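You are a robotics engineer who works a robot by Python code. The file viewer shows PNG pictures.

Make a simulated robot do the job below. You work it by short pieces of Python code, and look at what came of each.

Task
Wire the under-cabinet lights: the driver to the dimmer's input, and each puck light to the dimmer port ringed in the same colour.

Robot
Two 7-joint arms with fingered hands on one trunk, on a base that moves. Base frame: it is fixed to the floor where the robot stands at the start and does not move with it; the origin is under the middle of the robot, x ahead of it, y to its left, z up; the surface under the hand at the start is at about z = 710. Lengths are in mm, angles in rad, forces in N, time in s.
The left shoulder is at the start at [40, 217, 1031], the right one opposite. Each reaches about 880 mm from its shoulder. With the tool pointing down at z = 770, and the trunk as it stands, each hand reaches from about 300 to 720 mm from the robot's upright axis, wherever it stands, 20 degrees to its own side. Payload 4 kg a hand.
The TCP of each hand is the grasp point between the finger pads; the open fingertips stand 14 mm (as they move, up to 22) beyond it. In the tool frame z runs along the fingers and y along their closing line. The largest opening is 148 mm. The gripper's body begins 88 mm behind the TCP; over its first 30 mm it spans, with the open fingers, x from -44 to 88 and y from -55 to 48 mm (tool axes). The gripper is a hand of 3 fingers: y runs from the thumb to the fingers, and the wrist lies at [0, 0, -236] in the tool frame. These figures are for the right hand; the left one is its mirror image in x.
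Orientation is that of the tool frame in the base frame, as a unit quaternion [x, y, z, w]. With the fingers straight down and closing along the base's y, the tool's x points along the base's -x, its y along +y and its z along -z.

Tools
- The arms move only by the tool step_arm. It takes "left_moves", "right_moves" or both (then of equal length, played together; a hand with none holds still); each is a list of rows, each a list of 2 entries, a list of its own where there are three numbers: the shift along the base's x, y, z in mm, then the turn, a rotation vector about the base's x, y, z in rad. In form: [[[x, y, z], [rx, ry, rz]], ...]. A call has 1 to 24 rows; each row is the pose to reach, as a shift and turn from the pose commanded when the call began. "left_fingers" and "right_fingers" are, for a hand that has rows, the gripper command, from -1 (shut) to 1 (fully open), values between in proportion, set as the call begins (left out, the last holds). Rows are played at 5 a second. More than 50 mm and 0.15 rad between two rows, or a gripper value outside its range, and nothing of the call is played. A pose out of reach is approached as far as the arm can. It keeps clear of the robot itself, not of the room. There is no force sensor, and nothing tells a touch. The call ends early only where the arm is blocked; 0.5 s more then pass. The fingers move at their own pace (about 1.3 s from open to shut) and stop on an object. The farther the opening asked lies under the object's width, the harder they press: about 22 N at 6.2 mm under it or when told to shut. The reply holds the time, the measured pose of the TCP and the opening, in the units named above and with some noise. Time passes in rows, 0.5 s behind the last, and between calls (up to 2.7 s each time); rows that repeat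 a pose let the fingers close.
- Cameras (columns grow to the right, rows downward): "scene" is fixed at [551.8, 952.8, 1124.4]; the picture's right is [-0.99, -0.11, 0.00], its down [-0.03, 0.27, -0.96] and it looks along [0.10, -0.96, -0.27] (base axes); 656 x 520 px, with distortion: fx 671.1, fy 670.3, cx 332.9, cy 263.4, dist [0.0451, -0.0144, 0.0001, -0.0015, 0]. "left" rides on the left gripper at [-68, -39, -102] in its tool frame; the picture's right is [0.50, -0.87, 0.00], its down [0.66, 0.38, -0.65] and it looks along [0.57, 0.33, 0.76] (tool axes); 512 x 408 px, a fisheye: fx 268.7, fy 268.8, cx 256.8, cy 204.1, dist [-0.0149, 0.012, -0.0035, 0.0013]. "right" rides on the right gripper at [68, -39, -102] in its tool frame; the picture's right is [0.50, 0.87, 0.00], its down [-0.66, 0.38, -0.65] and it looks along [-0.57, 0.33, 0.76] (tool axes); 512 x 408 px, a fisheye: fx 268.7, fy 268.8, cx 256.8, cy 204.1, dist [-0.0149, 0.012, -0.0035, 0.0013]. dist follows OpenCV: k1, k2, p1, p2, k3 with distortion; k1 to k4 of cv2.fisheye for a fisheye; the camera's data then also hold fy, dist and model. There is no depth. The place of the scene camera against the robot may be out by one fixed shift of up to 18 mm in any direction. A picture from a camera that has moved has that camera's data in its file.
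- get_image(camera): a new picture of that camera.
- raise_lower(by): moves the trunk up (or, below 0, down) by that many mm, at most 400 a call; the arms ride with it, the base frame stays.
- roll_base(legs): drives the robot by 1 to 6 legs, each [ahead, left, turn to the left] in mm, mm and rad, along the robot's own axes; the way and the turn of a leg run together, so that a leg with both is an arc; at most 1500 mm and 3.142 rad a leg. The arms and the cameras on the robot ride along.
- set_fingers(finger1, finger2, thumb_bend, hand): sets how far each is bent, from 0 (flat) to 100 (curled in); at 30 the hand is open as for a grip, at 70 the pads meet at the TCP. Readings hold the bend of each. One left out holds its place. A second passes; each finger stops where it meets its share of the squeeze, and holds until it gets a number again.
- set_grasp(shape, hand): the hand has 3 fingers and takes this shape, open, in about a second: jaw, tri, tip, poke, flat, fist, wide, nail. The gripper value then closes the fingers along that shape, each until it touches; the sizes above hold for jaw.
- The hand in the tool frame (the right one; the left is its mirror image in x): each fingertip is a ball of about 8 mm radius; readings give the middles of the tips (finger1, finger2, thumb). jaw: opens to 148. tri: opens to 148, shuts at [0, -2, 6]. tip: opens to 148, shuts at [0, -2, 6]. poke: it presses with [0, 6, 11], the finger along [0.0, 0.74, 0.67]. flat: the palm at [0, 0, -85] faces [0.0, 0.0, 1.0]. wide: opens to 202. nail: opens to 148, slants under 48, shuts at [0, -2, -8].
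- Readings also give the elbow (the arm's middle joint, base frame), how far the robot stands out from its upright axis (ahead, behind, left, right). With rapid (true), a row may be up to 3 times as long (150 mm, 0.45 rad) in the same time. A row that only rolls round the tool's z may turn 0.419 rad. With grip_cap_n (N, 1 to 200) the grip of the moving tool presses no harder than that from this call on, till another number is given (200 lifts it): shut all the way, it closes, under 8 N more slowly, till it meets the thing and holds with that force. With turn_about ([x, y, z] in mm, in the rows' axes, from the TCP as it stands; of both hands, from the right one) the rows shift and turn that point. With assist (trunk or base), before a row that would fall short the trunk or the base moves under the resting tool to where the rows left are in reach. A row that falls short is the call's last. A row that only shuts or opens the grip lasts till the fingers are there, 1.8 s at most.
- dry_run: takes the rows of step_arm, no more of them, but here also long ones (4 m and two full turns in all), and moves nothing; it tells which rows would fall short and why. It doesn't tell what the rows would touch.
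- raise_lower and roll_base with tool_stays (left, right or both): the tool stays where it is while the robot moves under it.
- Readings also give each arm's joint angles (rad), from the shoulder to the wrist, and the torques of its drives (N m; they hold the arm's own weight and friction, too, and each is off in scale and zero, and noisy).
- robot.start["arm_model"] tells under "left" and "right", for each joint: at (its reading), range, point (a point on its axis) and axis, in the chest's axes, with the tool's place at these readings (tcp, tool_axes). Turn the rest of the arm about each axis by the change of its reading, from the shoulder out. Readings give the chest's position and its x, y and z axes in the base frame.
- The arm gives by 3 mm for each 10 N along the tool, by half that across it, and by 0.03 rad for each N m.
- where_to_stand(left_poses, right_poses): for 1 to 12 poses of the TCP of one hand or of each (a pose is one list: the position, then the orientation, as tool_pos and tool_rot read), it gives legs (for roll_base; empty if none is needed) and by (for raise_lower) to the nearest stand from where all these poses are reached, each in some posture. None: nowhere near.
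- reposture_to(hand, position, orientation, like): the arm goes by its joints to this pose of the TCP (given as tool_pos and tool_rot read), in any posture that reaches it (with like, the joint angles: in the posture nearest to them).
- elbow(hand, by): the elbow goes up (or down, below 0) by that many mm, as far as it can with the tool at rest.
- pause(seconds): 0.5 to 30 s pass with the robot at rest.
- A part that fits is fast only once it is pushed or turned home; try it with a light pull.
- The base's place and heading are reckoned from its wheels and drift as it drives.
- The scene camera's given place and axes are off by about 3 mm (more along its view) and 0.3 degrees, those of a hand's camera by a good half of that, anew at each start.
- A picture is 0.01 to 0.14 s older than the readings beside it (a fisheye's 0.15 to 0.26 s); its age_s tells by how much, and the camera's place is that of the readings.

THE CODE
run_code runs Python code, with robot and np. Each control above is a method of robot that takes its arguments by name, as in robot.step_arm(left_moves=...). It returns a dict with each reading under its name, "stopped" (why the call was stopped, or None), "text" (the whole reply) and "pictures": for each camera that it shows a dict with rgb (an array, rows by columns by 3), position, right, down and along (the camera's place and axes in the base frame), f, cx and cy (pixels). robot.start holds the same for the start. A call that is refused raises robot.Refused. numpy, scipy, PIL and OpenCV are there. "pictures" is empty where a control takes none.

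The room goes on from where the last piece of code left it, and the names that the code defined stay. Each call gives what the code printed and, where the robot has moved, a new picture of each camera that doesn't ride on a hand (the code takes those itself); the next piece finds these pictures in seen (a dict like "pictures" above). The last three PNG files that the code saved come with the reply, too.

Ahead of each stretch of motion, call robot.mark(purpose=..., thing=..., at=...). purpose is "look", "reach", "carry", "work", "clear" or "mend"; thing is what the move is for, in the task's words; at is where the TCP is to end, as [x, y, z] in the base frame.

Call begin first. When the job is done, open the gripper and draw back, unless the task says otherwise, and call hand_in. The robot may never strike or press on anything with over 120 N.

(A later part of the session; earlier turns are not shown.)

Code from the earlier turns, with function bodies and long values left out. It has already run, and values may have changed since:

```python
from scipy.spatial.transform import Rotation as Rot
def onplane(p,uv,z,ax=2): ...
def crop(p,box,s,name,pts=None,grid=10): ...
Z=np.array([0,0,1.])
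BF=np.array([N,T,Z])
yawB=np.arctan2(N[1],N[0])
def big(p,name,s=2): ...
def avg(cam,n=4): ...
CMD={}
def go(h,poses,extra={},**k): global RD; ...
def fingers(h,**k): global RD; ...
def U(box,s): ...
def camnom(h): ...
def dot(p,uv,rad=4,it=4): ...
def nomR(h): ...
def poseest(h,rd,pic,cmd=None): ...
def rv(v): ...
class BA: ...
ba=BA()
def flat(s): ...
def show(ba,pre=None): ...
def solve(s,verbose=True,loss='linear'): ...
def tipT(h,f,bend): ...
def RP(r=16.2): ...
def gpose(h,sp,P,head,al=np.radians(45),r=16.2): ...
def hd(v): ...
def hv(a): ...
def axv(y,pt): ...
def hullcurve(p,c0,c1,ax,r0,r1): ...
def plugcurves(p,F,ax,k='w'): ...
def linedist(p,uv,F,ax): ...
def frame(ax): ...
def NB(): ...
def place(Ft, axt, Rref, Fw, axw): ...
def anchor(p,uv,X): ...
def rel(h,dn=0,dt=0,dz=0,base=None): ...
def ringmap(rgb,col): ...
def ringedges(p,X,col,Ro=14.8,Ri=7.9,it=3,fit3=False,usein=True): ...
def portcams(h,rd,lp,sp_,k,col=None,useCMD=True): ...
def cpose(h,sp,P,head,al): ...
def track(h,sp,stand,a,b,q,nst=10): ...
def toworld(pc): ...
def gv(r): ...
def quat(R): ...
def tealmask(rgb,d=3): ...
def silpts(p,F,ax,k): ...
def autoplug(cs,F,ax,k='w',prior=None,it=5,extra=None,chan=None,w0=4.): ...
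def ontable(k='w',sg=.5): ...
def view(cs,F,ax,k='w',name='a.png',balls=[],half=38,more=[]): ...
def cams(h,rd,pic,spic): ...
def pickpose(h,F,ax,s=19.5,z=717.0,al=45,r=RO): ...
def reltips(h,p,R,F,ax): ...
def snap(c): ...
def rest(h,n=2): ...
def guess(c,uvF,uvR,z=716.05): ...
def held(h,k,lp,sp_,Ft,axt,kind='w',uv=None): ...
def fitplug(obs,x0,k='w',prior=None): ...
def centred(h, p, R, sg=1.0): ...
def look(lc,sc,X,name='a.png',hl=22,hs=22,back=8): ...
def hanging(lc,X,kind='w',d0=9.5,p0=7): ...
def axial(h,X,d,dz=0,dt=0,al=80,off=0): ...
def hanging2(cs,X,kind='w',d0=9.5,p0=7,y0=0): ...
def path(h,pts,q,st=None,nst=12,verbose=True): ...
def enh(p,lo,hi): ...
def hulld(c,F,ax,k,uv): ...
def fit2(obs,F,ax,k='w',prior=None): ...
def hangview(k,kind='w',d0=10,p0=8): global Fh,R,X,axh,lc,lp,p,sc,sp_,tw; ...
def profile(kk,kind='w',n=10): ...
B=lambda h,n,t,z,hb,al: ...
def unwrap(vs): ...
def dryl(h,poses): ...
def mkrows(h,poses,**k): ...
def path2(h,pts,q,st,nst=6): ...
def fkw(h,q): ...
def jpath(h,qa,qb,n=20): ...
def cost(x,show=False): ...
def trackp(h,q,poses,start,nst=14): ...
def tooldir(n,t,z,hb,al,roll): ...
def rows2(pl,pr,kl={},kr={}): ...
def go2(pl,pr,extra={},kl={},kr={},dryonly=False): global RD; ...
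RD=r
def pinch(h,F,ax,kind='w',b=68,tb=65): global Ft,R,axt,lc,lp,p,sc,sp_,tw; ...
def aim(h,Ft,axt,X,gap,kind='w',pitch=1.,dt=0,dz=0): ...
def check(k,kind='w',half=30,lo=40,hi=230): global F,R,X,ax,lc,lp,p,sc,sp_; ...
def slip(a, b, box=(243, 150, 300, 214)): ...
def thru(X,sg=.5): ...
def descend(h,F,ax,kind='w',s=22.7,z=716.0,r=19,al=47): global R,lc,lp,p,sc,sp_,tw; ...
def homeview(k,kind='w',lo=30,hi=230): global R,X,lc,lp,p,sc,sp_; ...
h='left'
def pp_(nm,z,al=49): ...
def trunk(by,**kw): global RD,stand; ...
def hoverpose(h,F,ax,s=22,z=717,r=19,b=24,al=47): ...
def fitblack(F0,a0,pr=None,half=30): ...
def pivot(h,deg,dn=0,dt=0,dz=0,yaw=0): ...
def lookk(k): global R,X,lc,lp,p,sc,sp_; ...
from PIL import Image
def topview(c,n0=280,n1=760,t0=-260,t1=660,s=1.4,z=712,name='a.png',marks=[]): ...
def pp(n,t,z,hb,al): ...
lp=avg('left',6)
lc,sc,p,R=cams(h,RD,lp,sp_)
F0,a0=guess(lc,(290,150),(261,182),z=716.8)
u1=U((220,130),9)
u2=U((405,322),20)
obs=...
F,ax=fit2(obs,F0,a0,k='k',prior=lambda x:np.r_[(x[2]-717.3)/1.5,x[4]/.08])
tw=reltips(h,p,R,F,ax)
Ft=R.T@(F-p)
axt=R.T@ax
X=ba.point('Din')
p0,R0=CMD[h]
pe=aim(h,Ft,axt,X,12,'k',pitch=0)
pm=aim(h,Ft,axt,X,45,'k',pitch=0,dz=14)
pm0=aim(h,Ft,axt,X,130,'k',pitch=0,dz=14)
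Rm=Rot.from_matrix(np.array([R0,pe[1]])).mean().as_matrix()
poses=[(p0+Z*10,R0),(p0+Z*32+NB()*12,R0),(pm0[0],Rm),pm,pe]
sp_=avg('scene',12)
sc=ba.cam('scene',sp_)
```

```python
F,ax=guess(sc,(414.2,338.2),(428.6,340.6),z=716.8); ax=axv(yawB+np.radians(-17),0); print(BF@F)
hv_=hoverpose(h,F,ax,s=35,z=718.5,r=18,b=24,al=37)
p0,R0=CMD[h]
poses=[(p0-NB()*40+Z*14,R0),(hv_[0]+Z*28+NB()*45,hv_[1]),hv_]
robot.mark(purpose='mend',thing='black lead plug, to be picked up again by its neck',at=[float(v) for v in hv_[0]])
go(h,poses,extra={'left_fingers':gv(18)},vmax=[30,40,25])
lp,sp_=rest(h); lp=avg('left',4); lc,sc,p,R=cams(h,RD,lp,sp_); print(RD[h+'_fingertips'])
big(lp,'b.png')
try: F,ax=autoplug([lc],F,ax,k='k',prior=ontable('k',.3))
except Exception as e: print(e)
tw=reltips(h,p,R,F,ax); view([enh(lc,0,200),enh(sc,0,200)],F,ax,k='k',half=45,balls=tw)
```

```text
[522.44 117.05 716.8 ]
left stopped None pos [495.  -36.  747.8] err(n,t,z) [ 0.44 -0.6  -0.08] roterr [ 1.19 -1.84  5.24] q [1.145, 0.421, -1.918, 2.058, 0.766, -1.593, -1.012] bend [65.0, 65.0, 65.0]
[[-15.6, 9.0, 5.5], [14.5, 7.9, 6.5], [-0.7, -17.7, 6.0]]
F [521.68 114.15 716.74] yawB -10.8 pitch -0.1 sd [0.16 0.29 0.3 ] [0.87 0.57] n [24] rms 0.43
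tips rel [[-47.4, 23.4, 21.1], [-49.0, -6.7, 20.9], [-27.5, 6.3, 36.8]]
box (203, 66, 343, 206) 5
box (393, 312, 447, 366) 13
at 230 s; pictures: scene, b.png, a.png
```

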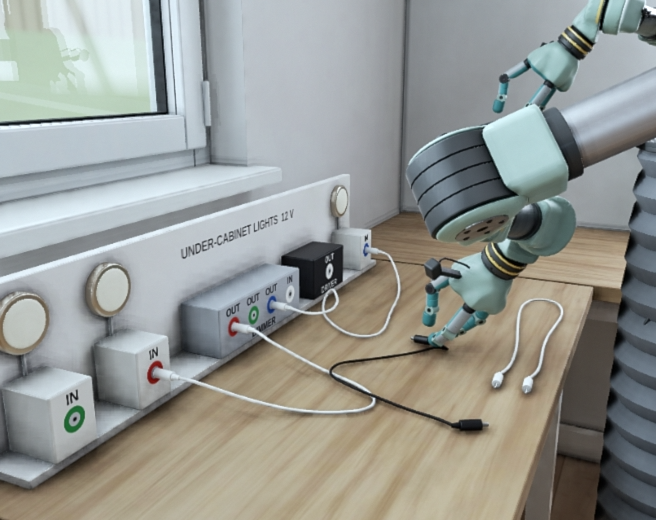

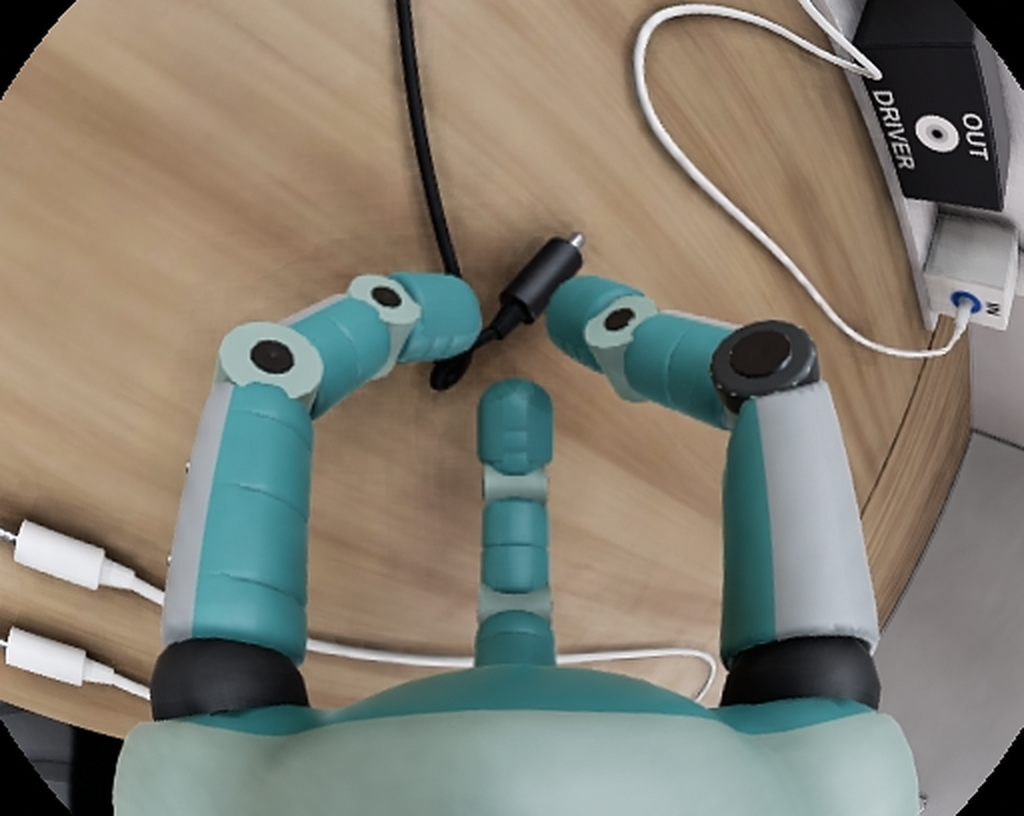

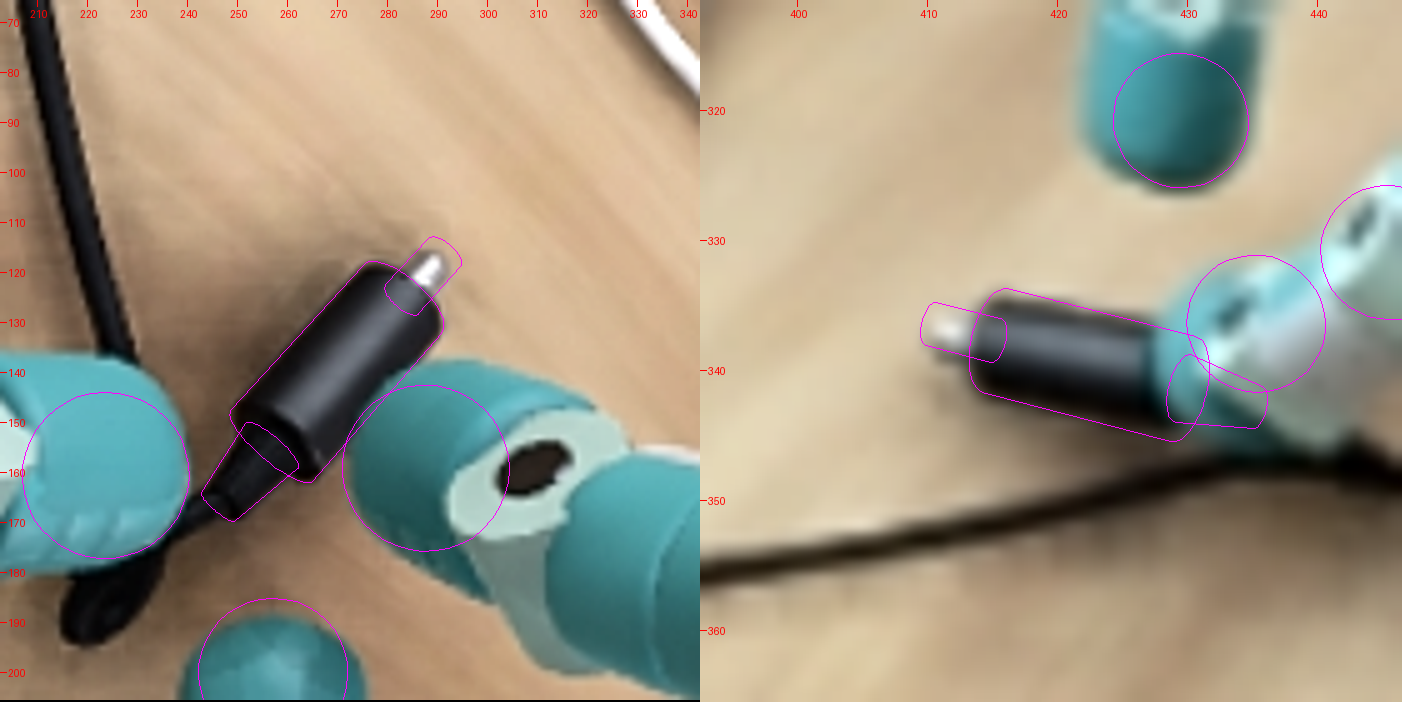

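```python
sp_=avg('scene',10); lc,sc,p,R=cams(h,RD,lp,sp_)
F2,a2=autoplug([lc,sc],F,ax,k='k',prior=lambda x:np.r_[(x[2]-716.8)/.4,(x[4]+.05)/.08])
view([enh(lc,0,200),enh(sc,0,200)],F2,a2,k='k',half=35)
for uv in [(211.5,70),(220.5,110),(227,137),(231,182),(221,191)]:
    P=onplane(lc,uv,712.1); print(uv,(frame(axv(hd(a2),0)).T@(P-F2)).round(1))
for uv in [(415,351.9),(425,349.3),(432,347.4),(438,347.2)]:
    P=onplane(sc,uv,712.1); print(uv,(frame(axv(hd(a2),0)).T@(P-F2)).round(1))
```

```text
F [521.56 114.03 716.31] yawB -12.5 pitch -3.7 sd [0.2  0.33 0.42] [1.33 1.93] n [23, 20] rms 0.37
box (219, 82, 327, 190) 6
box (399, 318, 441, 360) 17
(211.5, 70) [-13.4  54.9  -4.2]
(220.5, 110) [-24.3  33.9  -4.2]
(227, 137) [-31.7  19.3  -4.2]
(231, 182) [-47.9  -2.8  -4.2]
(221, 191) [-56.1  -1.8  -4.2]
(415, 351.9) [-24.   40.   -4.2]
(425, 349.3) [-30.8  21.7  -4.2]
(432, 347.4) [-35.5   8.4  -4.2]
(438, 347.2) [-42.4   1.9  -4.2]
at 230 s; pictures: a.png
```

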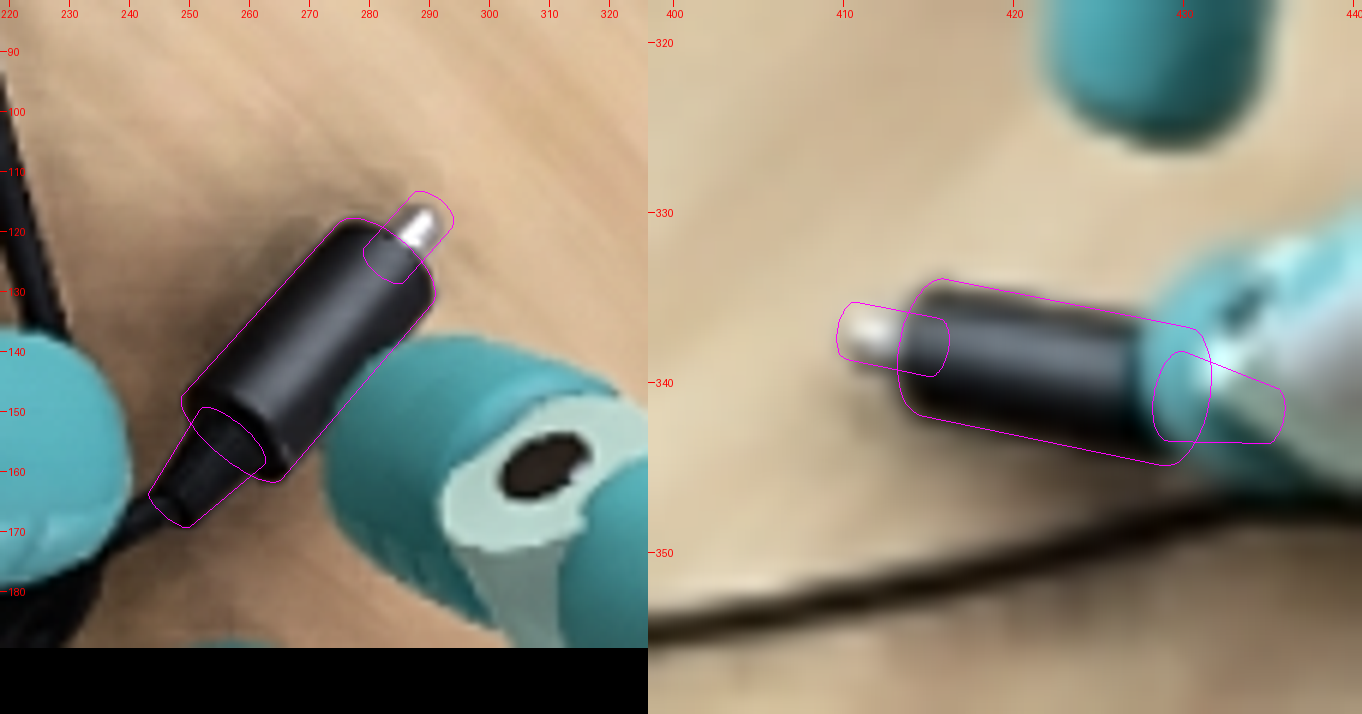

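```python
F,ax=F2,a2
pk=pickpose(h,F,ax,s=34.5,z=719.0,r=18,al=36)
robot.mark(purpose='reach',thing='black lead plug, by its neck',at=[float(v) for v in pk[0]])
go(h,[(pk[0]+Z*7-hv(hd(ax))*2,pk[1]),pk],vmax=[12,6])
lp,sp_=rest(h); lp=avg('left',4); sp_=avg('scene',6); lc,sc,p,R=cams(h,RD,lp,sp_); print(RD[h+'_fingertips'])
try: F,ax=autoplug([lc],F,ax,k='k',prior=lambda x:np.r_[(x[2]-716.5)/.4,(x[4]+.05)/.03])
except Exception as e: print(e)
tw=reltips(h,p,R,F,ax); view([enh(lc,0,200),enh(sc,0,200)],F,ax,k='k',half=40,balls=tw)
```

```text
left stopped None pos [502.9 -47.8 729. ] err(n,t,z) [-1.17  0.64 -0.14] roterr [ 0.81 -0.7   1.88] q [1.119, 0.36, -1.899, 1.951, 0.805, -1.6, -0.981] bend [66.0, 65.0, 65.0]
[[-14.8, 7.3, 5.0], [14.5, 7.9, 6.5], [-0.7, -17.7, 6.0]]
F [524.04 114.93 716.25] yawB -12.0 pitch -3.6 sd [0.28 0.41 0.49] [1.48 1.88] n [17] rms 0.72
tips rel [[-36.9, 13.8, 2.6], [-36.7, -15.5, 1.0], [-17.2, -0.5, 17.8]]
box (203, 74, 345, 216) 5
box (395, 314, 443, 362) 15
at 231 s; pictures: scene, a.png
```

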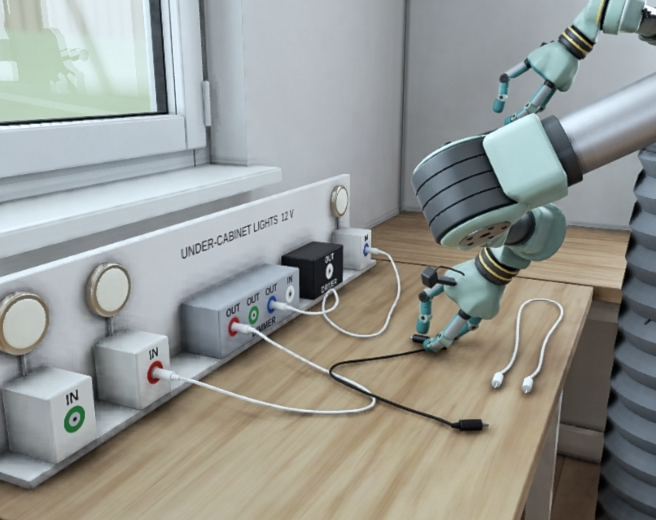

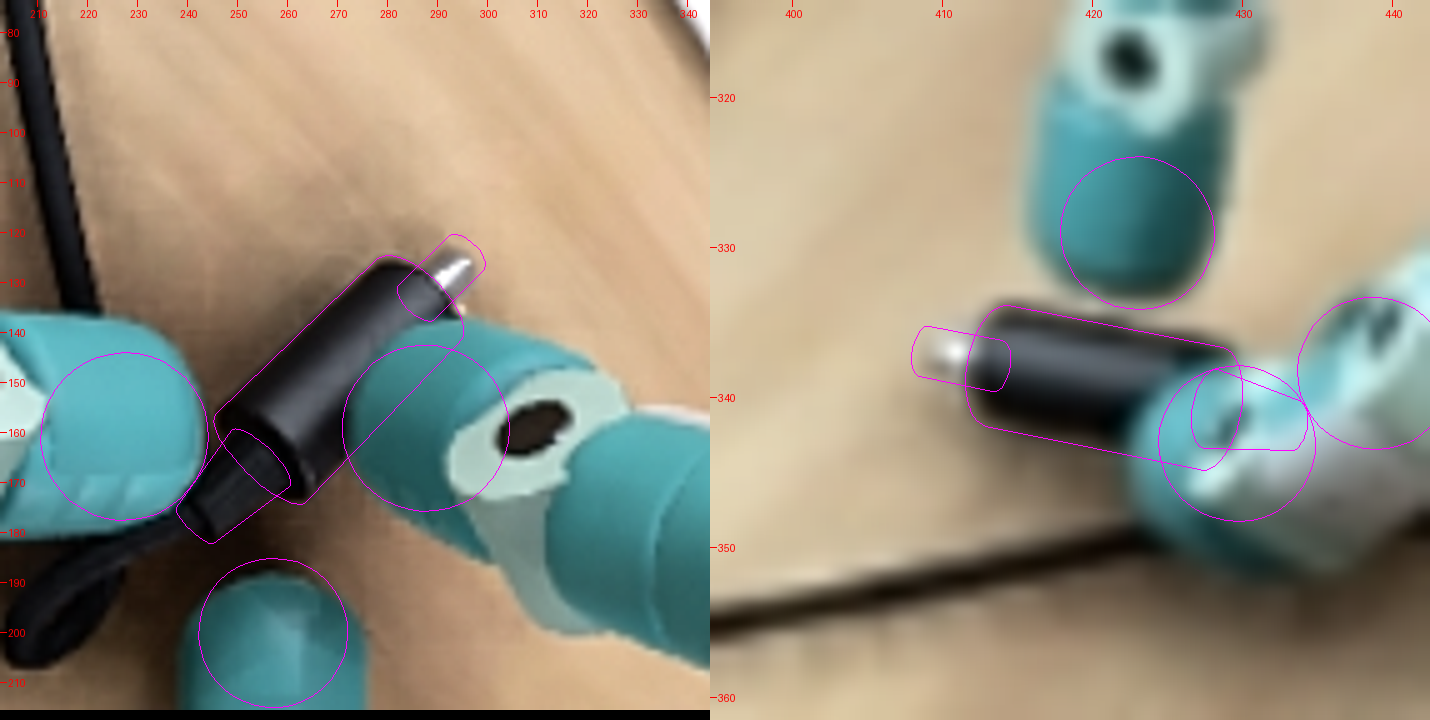

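```python
p0,R0=CMD[h]; f_=hv(hd(ax))
go(h,[(p0+Z*2.5+f_*1.2,R0),(p0+Z*1.5+f_*3,R0),(p0-Z*1+f_*3,R0)],vmax=4)
fingers(h,finger1=72,finger2=72,thumb_bend=63.5)
lp,sp_=rest(h); lp=avg('left',4); sp_=avg('scene',6); lc,sc,p,R=cams(h,RD,lp,sp_); print(RD[h+'_fingertips'])
try: F,ax=autoplug([lc],F,ax,k='k',prior=lambda x:np.r_[(x[2]-716.5)/.4,(x[4]+.05)/.03,(x[:2]-F[:2])/3])
except Exception as e: print(e)
tw=reltips(h,p,R,F,ax); view([enh(lc,0,200),enh(sc,0,200)],F,ax,k='k',half=40,balls=tw)
```

```text
left stopped None pos [504.9 -50.4 729.7] err(n,t,z) [-1.35 -0.53  1.56] roterr [2.54 0.31 0.52] q [1.124, 0.358, -1.897, 1.944, 0.808, -1.593, -0.988] bend [66.0, 65.0, 65.0]
[70.0, 69.0, 63.0] [[-7.5, 3.1, 6.0], [8.8, 4.2, 6.0], [0.9, -20.9, 5.8]] None
[[-7.5, 3.1, 6.0], [8.8, 4.2, 6.0], [0.9, -20.9, 5.8]]
F [524.08 113.38 716.5 ] yawB -8.2 pitch -2.8 sd [2.82 1.29 0.4 ] [2.28 1.72] n [7] rms 0.52
tips rel [[-28.8, 10.1, 3.4], [-30.9, -6.1, 2.7], [-10.9, 0.2, 18.6]]
box (201, 81, 345, 225) 5
box (395, 314, 443, 362) 15
at 234 s; pictures: scene, a.png
```

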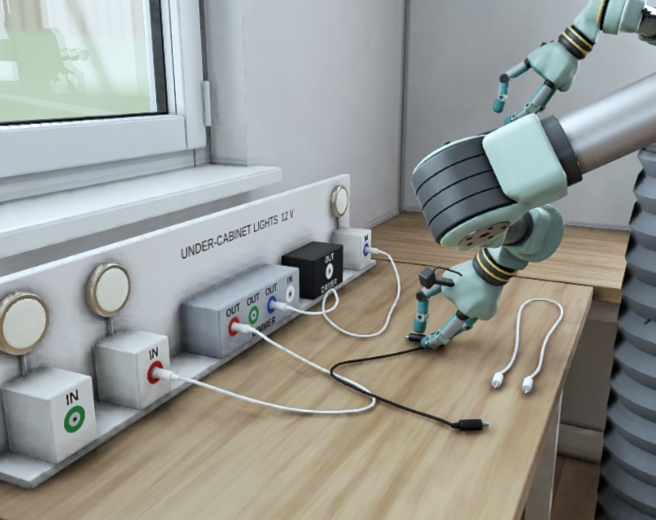

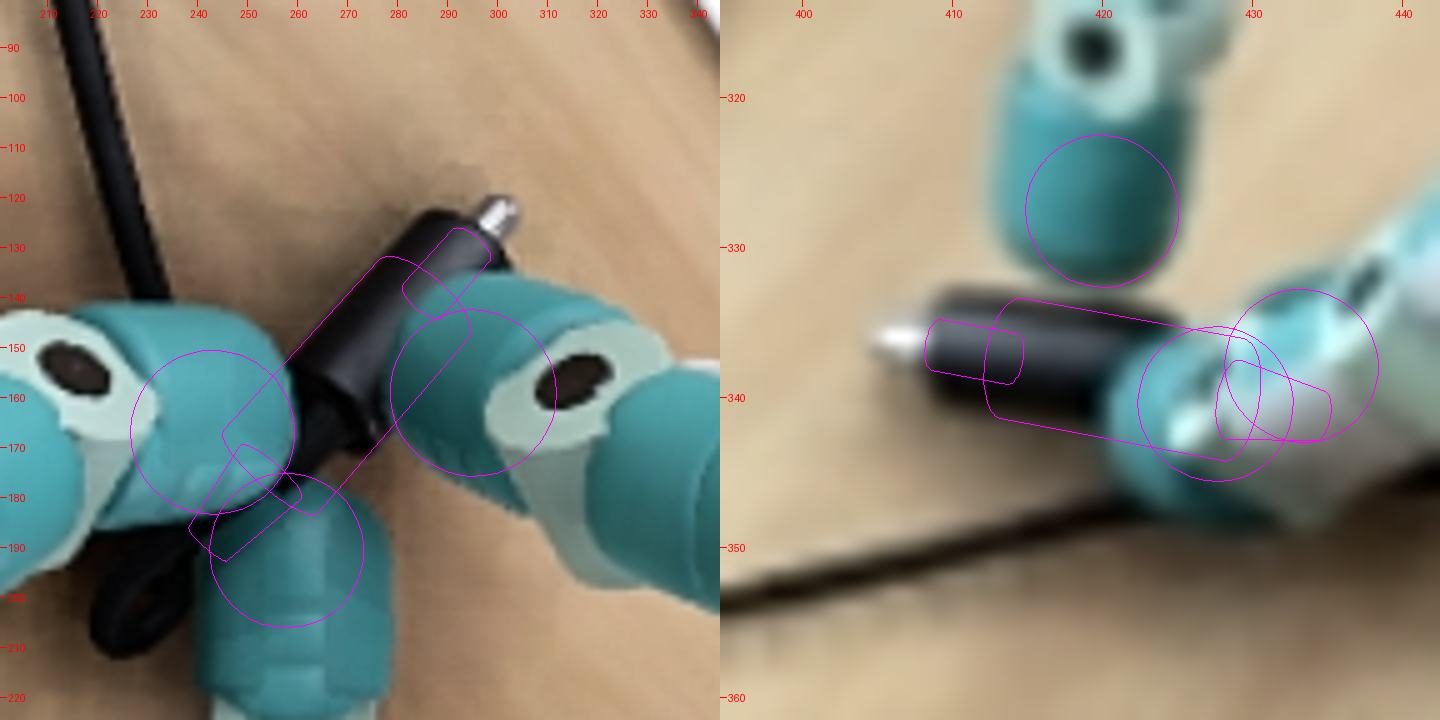

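```python
p0,R0=CMD[h]
robot.mark(purpose='carry',thing='black lead plug to the dimmer input',at=[float(v) for v in p0+Z*14])
go(h,[(p0+Z*14,R0)],vmax=6)
lp,sp_=rest(h); lp=avg('left',4); sp_=avg('scene',8); lc,sc,p,R=cams(h,RD,lp,sp_); print(RD[h+'_fingertips'])
i1=crop(enh(lc,0,160),(205,105,325,225),6,None,grid=10); i2=crop(enh(sc,0,220),(400,312,448,360),15,None,grid=5)
W=Image.new('RGB',(1440,720)); W.paste(i1,(0,0)); W.paste(i2,(720,0)); W.save('b.png')
```

```text
left stopped None pos [506.1 -51.2 739.6] err(n,t,z) [ 0.04 -0.89 -2.54] roterr [-1.16  1.88 -1.78] q [1.14, 0.363, -1.887, 1.969, 0.833, -1.613, -0.983] bend [69.0, 68.0, 63.0]
[[-7.9, 3.8, 5.8], [8.6, 4.6, 5.7], [0.9, -20.9, 5.8]]
at 235 s; pictures: scene, b.png
```

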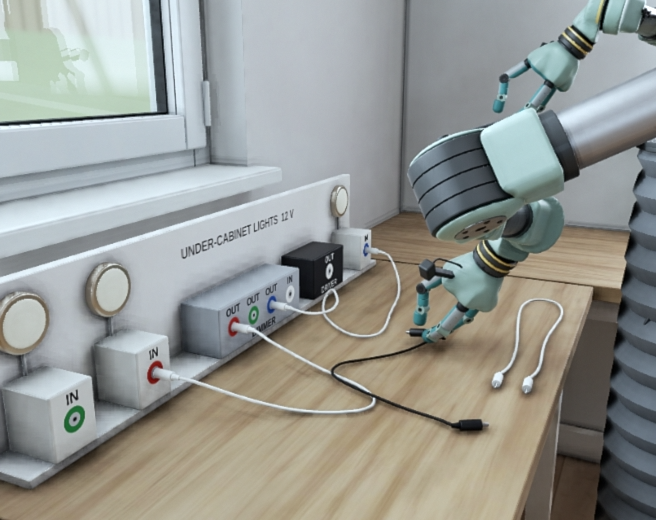

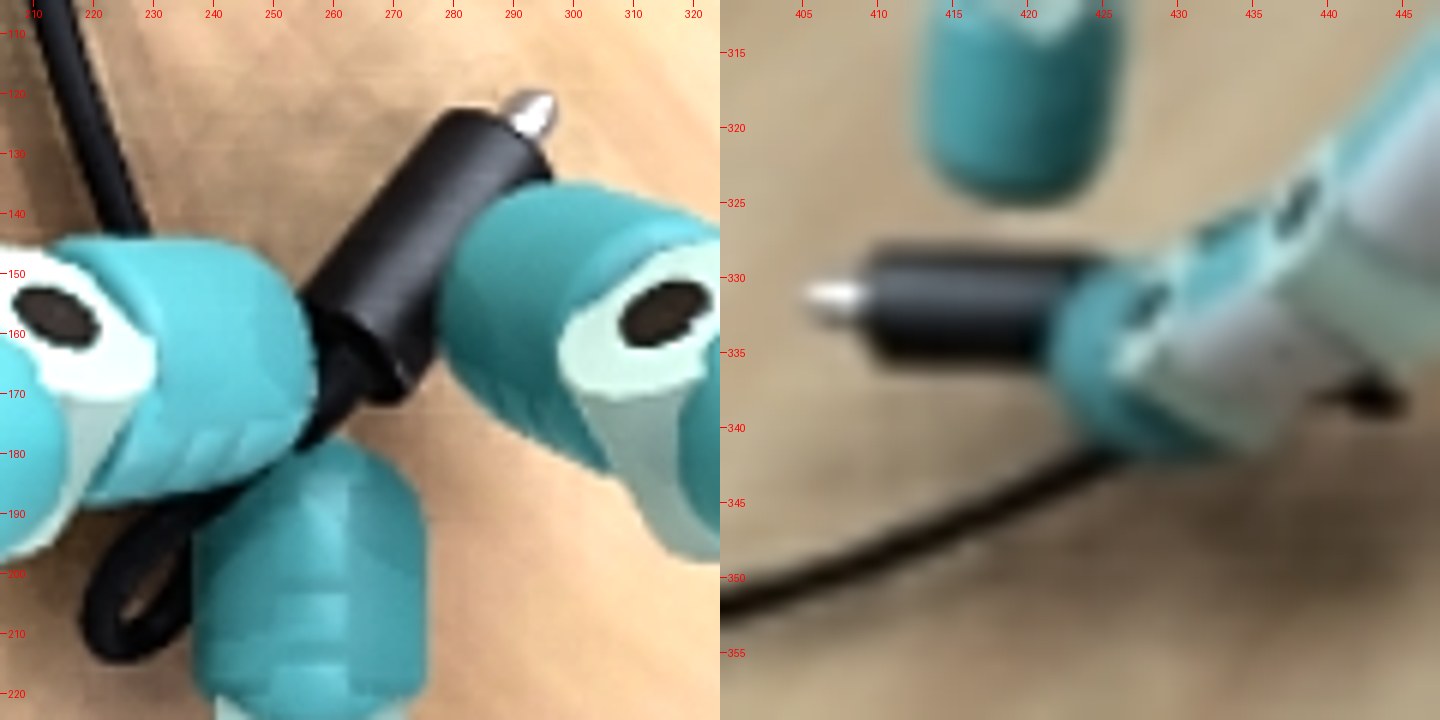

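```python
u1=U((205,105),6); u2=U((400,312),15)
obs=[(lc,'sil',np.array(u1(*q)),.5) for q in [(302,290),(365,205),(430,125),(465,108),(550,172),(435,365),(385,403)]]+[(sc,'sil',np.array(u2(q[0]-720,q[1])),.6) for q in [(900,246),(1080,248),(900,368),(1020,368)]]+[(sc,'tip',np.array(u2(808-720,294)),.8)]
F0=F+Z*9+ax*6; F,ax=fit2(obs,F0,axv(hd(ax),-.17),k='k')
F,ax=autoplug([lc,sc],F,ax,k='k',prior=lambda x:np.r_[(x[:3]-F)/1.5])
tw=reltips(h,p,R,F,ax); view([enh(lc,0,200),enh(sc,0,200)],F,ax,k='k',half=35,balls=tw)
Ft=R.T@(F-p); axt=R.T@ax; print(Ft,axt)
```

```text
F [530.24 112.69 724.44] yawB -9.1 pitch -13.4 sd [0.3  0.5  0.62] [1.66 2.16] res [ 0.5  1.2  0.1  0.8 -0.  -0.7 -0.3  1.  -0.7  0.1 -0.5 -0.1  0. ]
F [530.23 112.53 724.5 ] yawB -9.1 pitch -12.4 sd [0.26 0.38 0.41] [1.77 1.86] n [16, 19] rms 0.31
tips rel [[-37.0, 9.3, 1.3], [-38.6, -7.1, 0.6], [-21.2, -0.7, 19.7]]
box (216, 81, 338, 203) 6
box (395, 311, 437, 353) 17
[ -0.79 -20.23  34.66] [-0.06 -0.66  0.75]
at 235 s; pictures: a.png
```

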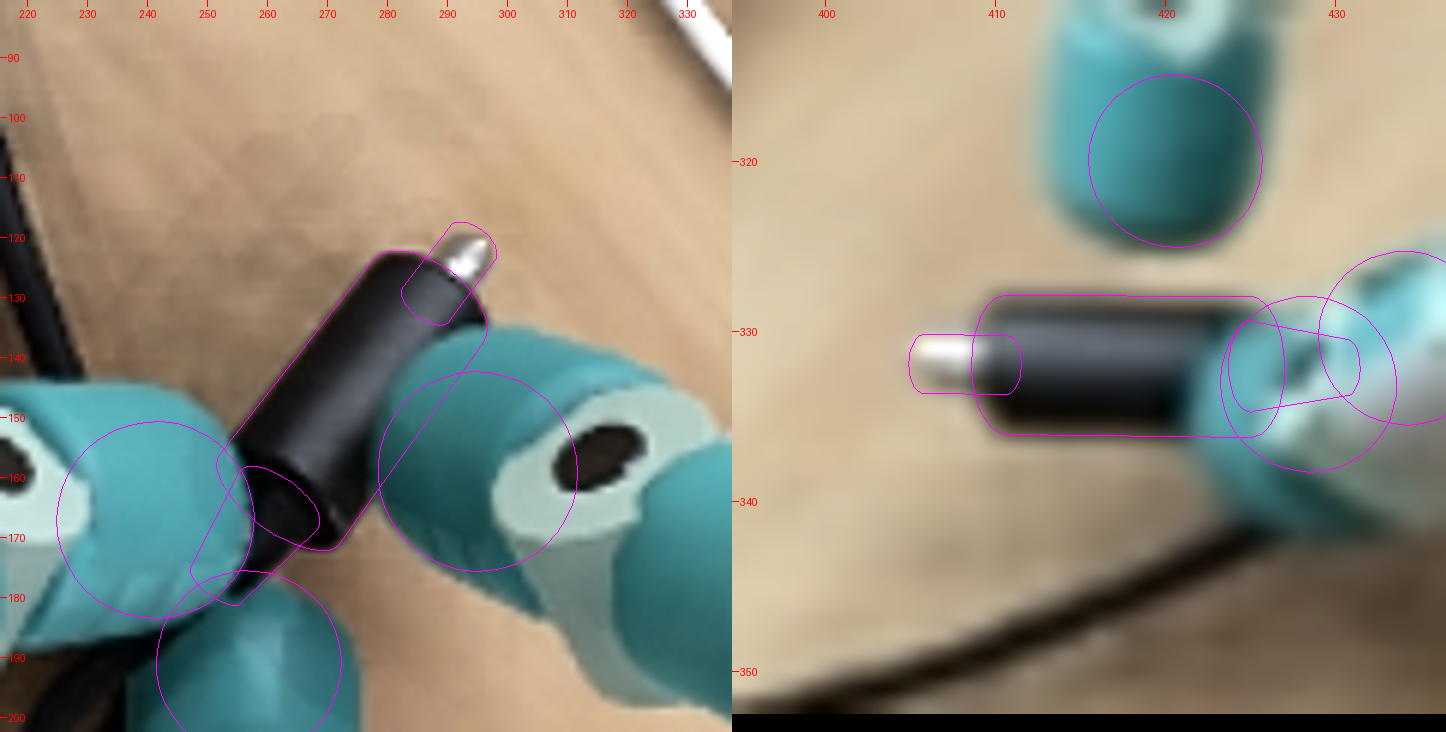

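```python
X=ba.point('Din'); k='Din'
p0,R0=CMD[h]
pe=aim(h,Ft,axt,X,11,'k',pitch=2); pm=aim(h,Ft,axt,X,42,'k',pitch=2,dz=13); pm0=aim(h,Ft,axt,X,125,'k',pitch=2,dz=14)
Rm=Rot.from_matrix(np.array([R0,pe[1],pe[1]])).mean().as_matrix()
poses=[(p0+Z*18+NB()*12,Rot.from_matrix(np.array([R0,R0,pe[1]])).mean().as_matrix()),(pm0[0],Rm),pm,pe]
print([ (BF@q[0]).round() for q in poses]); dryl(h,poses)
robot.mark(purpose='carry',thing='black lead plug to the dimmer input',at=[float(v) for v in pe[0]])
go(h,poses,vmax=[16,28,28,14])
check('Din','k',lo=0,hi=200); print(RD[h+'_fingertips']); big(lp,'c.png')
```

```text
[array([506., 120., 760.]), array([571., 125., 782.]), array([654., 125., 781.]), array([685., 125., 768.])]
every row is in reach
left stopped None pos [ 687.  -108.2  767.4] err(n,t,z) [-1.03  0.07 -0.77] roterr [0.69 2.68 4.55] q [1.216, 0.227, -1.847, 1.389, 0.641, -1.258, -1.122] bend [69.0, 68.0, 63.0]
ring [303.91 110.07] [14.6  7.9] 69 0.11
cam shift [ 0.24  0.38 -0.  ]
tip-port [-11.45   0.44  -0.75]
box (225, 90, 329, 194) 7
box (288, 279, 322, 313) 21
b boxes [268  88] 12 [277 276] 20
[[-7.9, 3.8, 5.8], [8.6, 4.6, 5.7], [0.9, -20.9, 5.8]]
at 237 s; pictures: scene, a.png, b.png, c.png
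```

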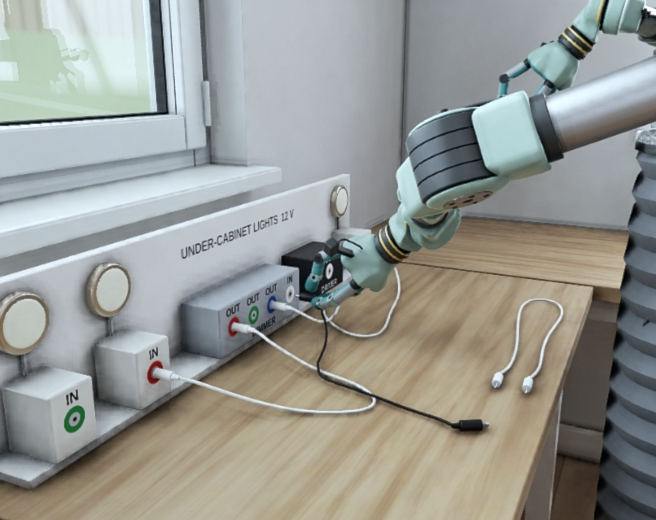

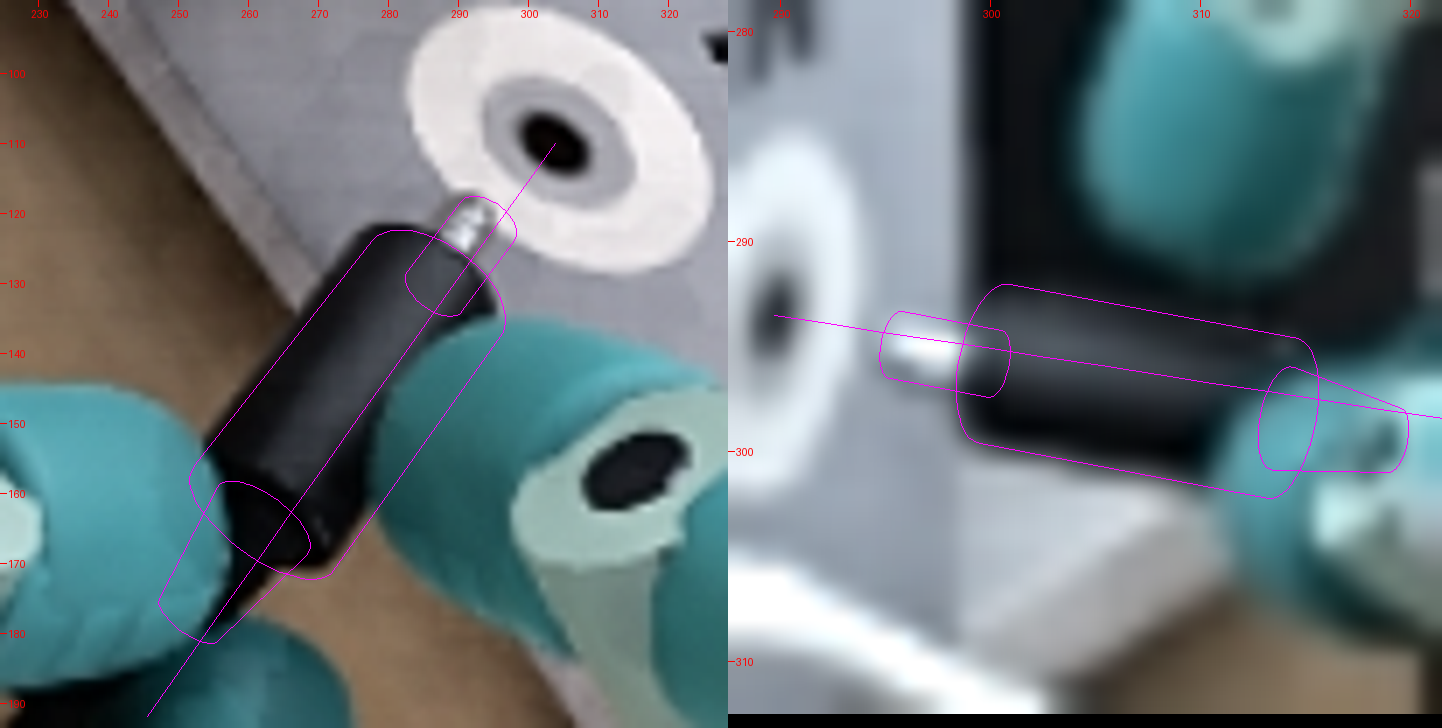

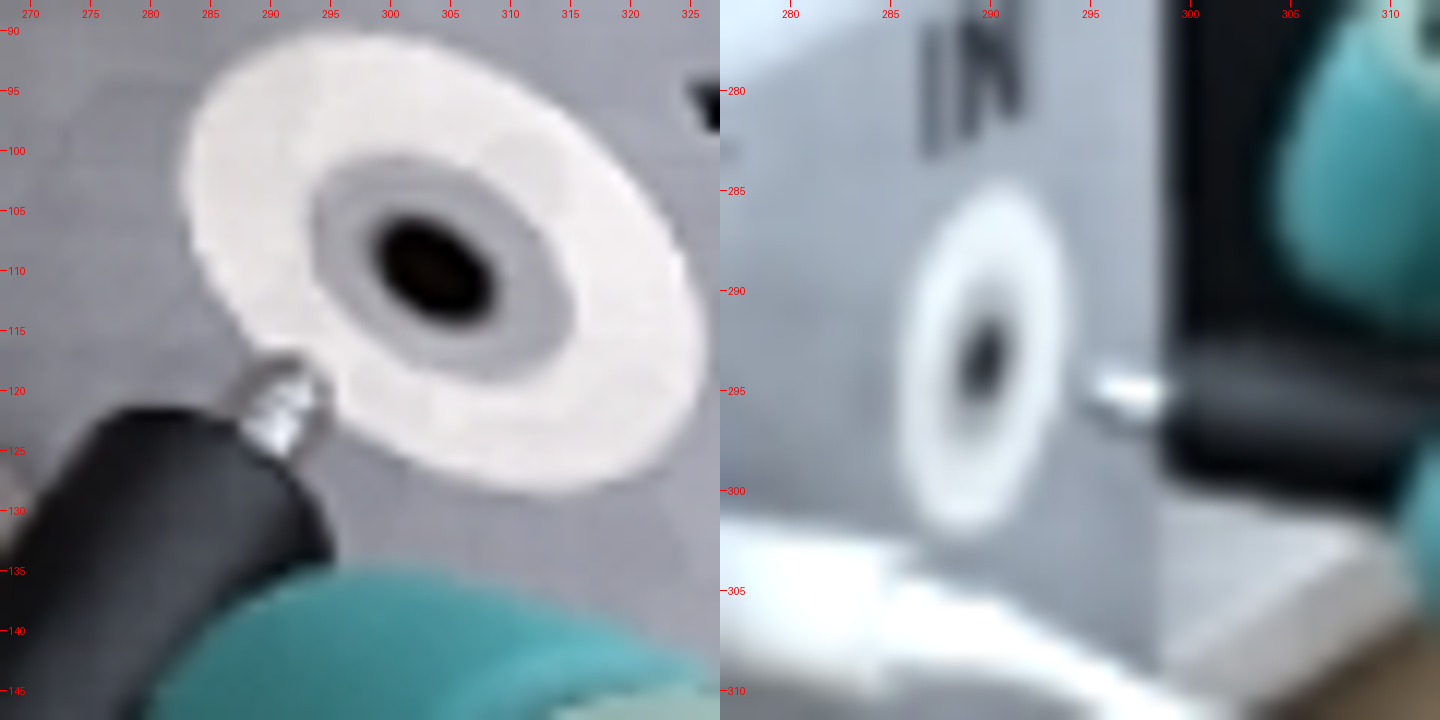

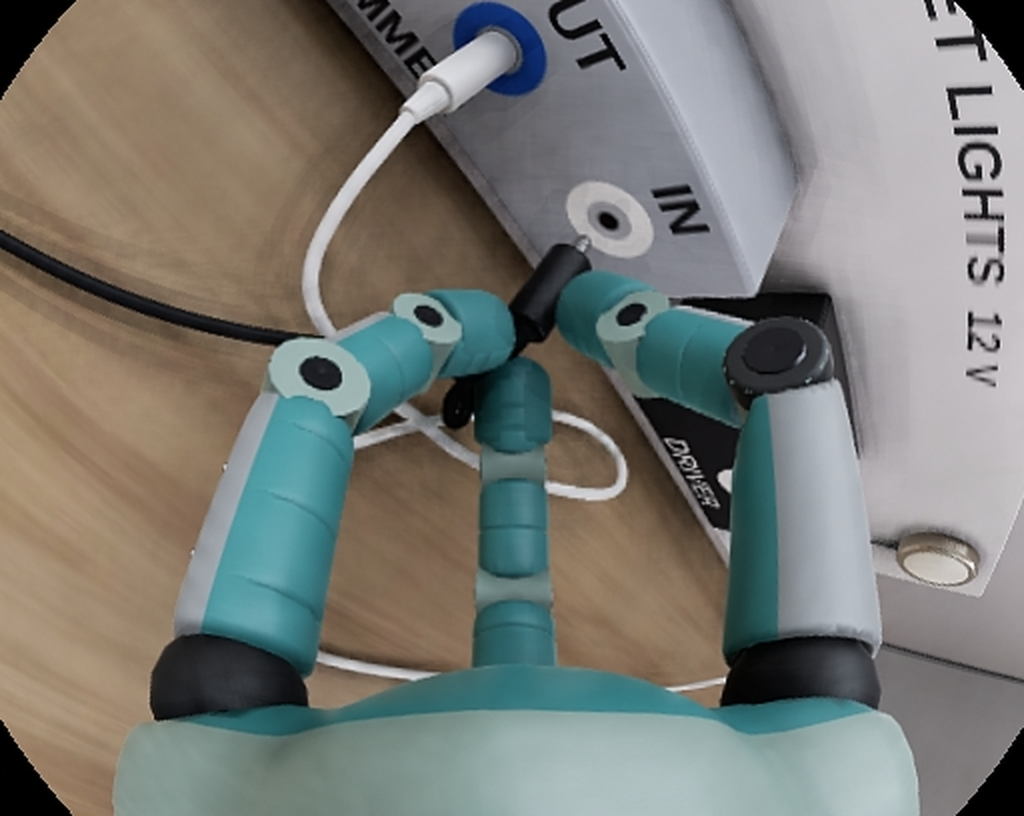

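```python
u1=U((268,88),12); u2=U((277,276),20); u3=U((225,90),7)
obs=[(lc,'sil',np.array(u1(*q)),.4) for q in [(3,540),(55,470),(105,416),(150,406),(333,550)]]+[(lc,'sil',np.array(u3(*q)),.4) for q in [(208,438),(280,335),(365,510),(335,556),(305,570)]]+[(lc,'axis',np.array(u1(283,392)),.4)]
obs+=[(sc,'sil',np.array(u2(q[0]-720,q[1])),.4) for q in [(1200,492),(1290,508),(1370,518)]]+[(sc,'axis',np.array(u2(1120-720,396)),.4)]
F1,a1=fit2(obs,F,ax,k='k')
print('tip-port',BF@(F1+a1*9-X)); tw=reltips(h,p,R,F1,a1)
F2,a2=autoplug([lc],F1,a1,k='k',prior=lambda x:np.r_[(x[:3]-F1)/.7,(x[4]-np.arcsin(a1[2]))/.03])
print('tip-port',BF@(F2+a2*9-X)); view([enh(lc,0,200),enh(sc,0,200)],F1,a1,k='k',half=26,more=[[X-NB()*s_ for s_ in range(0,70,5)]])
print(BF@(p-CMD[h][0]))
```

```text
F [723.74 125.88 760.7 ] yawB 1.0 pitch -0.4 sd [0.35 0.38 0.43] [1.33 1.9 ] res [ 0.4 -1.   0.8  0.7 -0.6 -1.2  0.7 -1.   0.1 -0.3 -0.2 -0.9 -0.2  0.2
 -0. ]
tip-port [-11.96   2.11  -1.29]
tips rel [[-36.5, 8.2, 0.0], [-38.2, -8.2, -0.8], [-21.5, -2.0, 19.0]]
F [723.89 125.63 760.5 ] yawB 0.5 pitch -1.6 sd [0.37 0.43 0.49] [1.49 1.55] n [17] rms 0.46
tip-port [-11.81   1.78  -1.67]
box (231, 96, 321, 186) 8
box (290, 281, 320, 311) 23
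[-0.45  0.35 -0.7 ]
at 237 s; pictures: a.png
```

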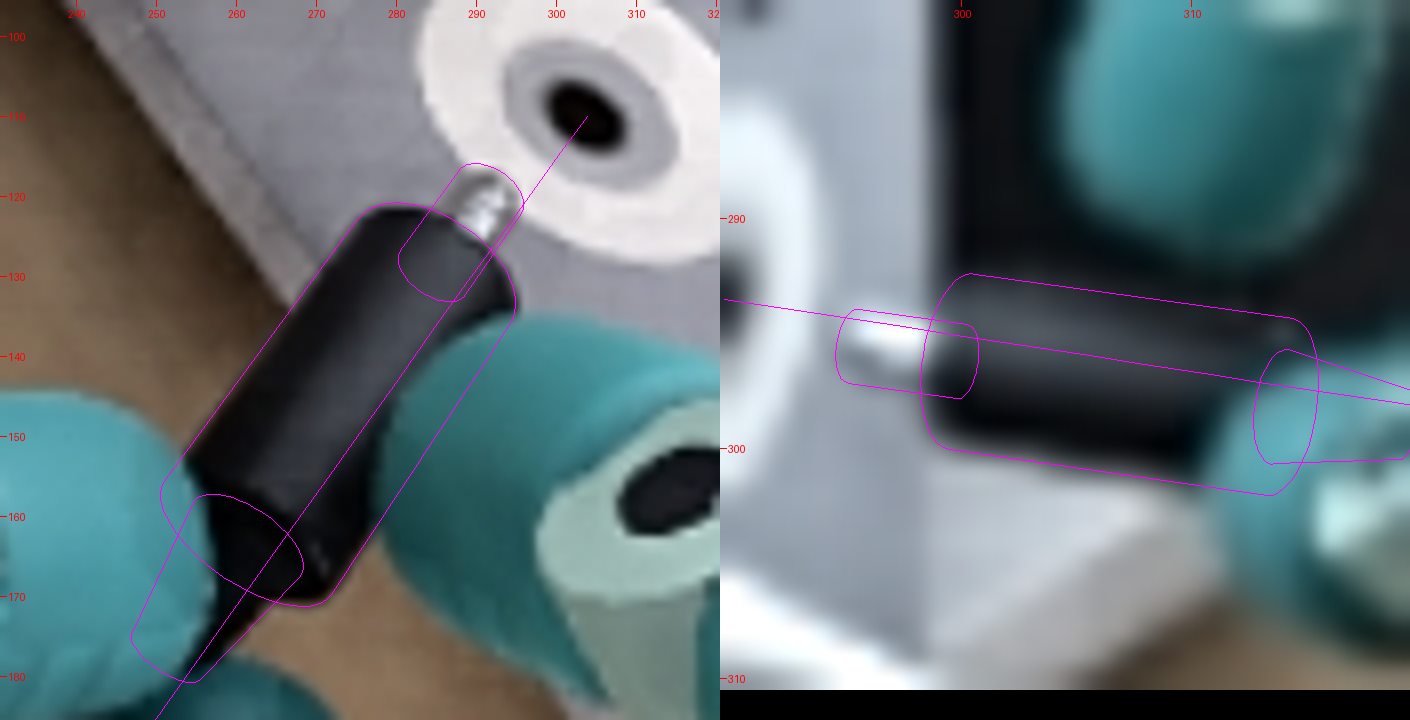

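```python
F=(F1+F2)/2; ax=(a1+a2)/2; ax/=np.linalg.norm(ax); Ft=R.T@(F-p); axt=R.T@ax
robot.mark(purpose='work',thing='black lead plug into the dimmer input',at=[float(v) for v in rel(h,12,-1.9,1.3)[0]])
go(h,[rel(h,5,-1.9,1.4),rel(h,12,-1.9,1.3)],vmax=6)
check('Din','k',lo=0,hi=200); print(RD[h+'_fingertips'])
```

```text
left stopped None pos [ 698.9 -114.1  768.6] err(n,t,z) [ 0.15  0.31 -0.87] roterr [0.69 2.68 4.55] q [1.225, 0.204, -1.847, 1.33, 0.648, -1.211, -1.157] bend [69.0, 68.0, 63.0]
ring [292.11 118.63] [14.51  7.9 ] 46 0.08
cam shift [-0.52 -0.24 -0.35]
tip-port [-0.43 -0.46 -0.38]
box (224, 89, 328, 193) 7
box (282, 277, 316, 311) 21
b boxes [256  97] 12 [277 276] 20
[[-8.2, 5.1, 5.7], [9.6, 6.0, 7.1], [0.9, -20.9, 5.8]]
at 238 s; pictures: scene, a.png, b.png
```

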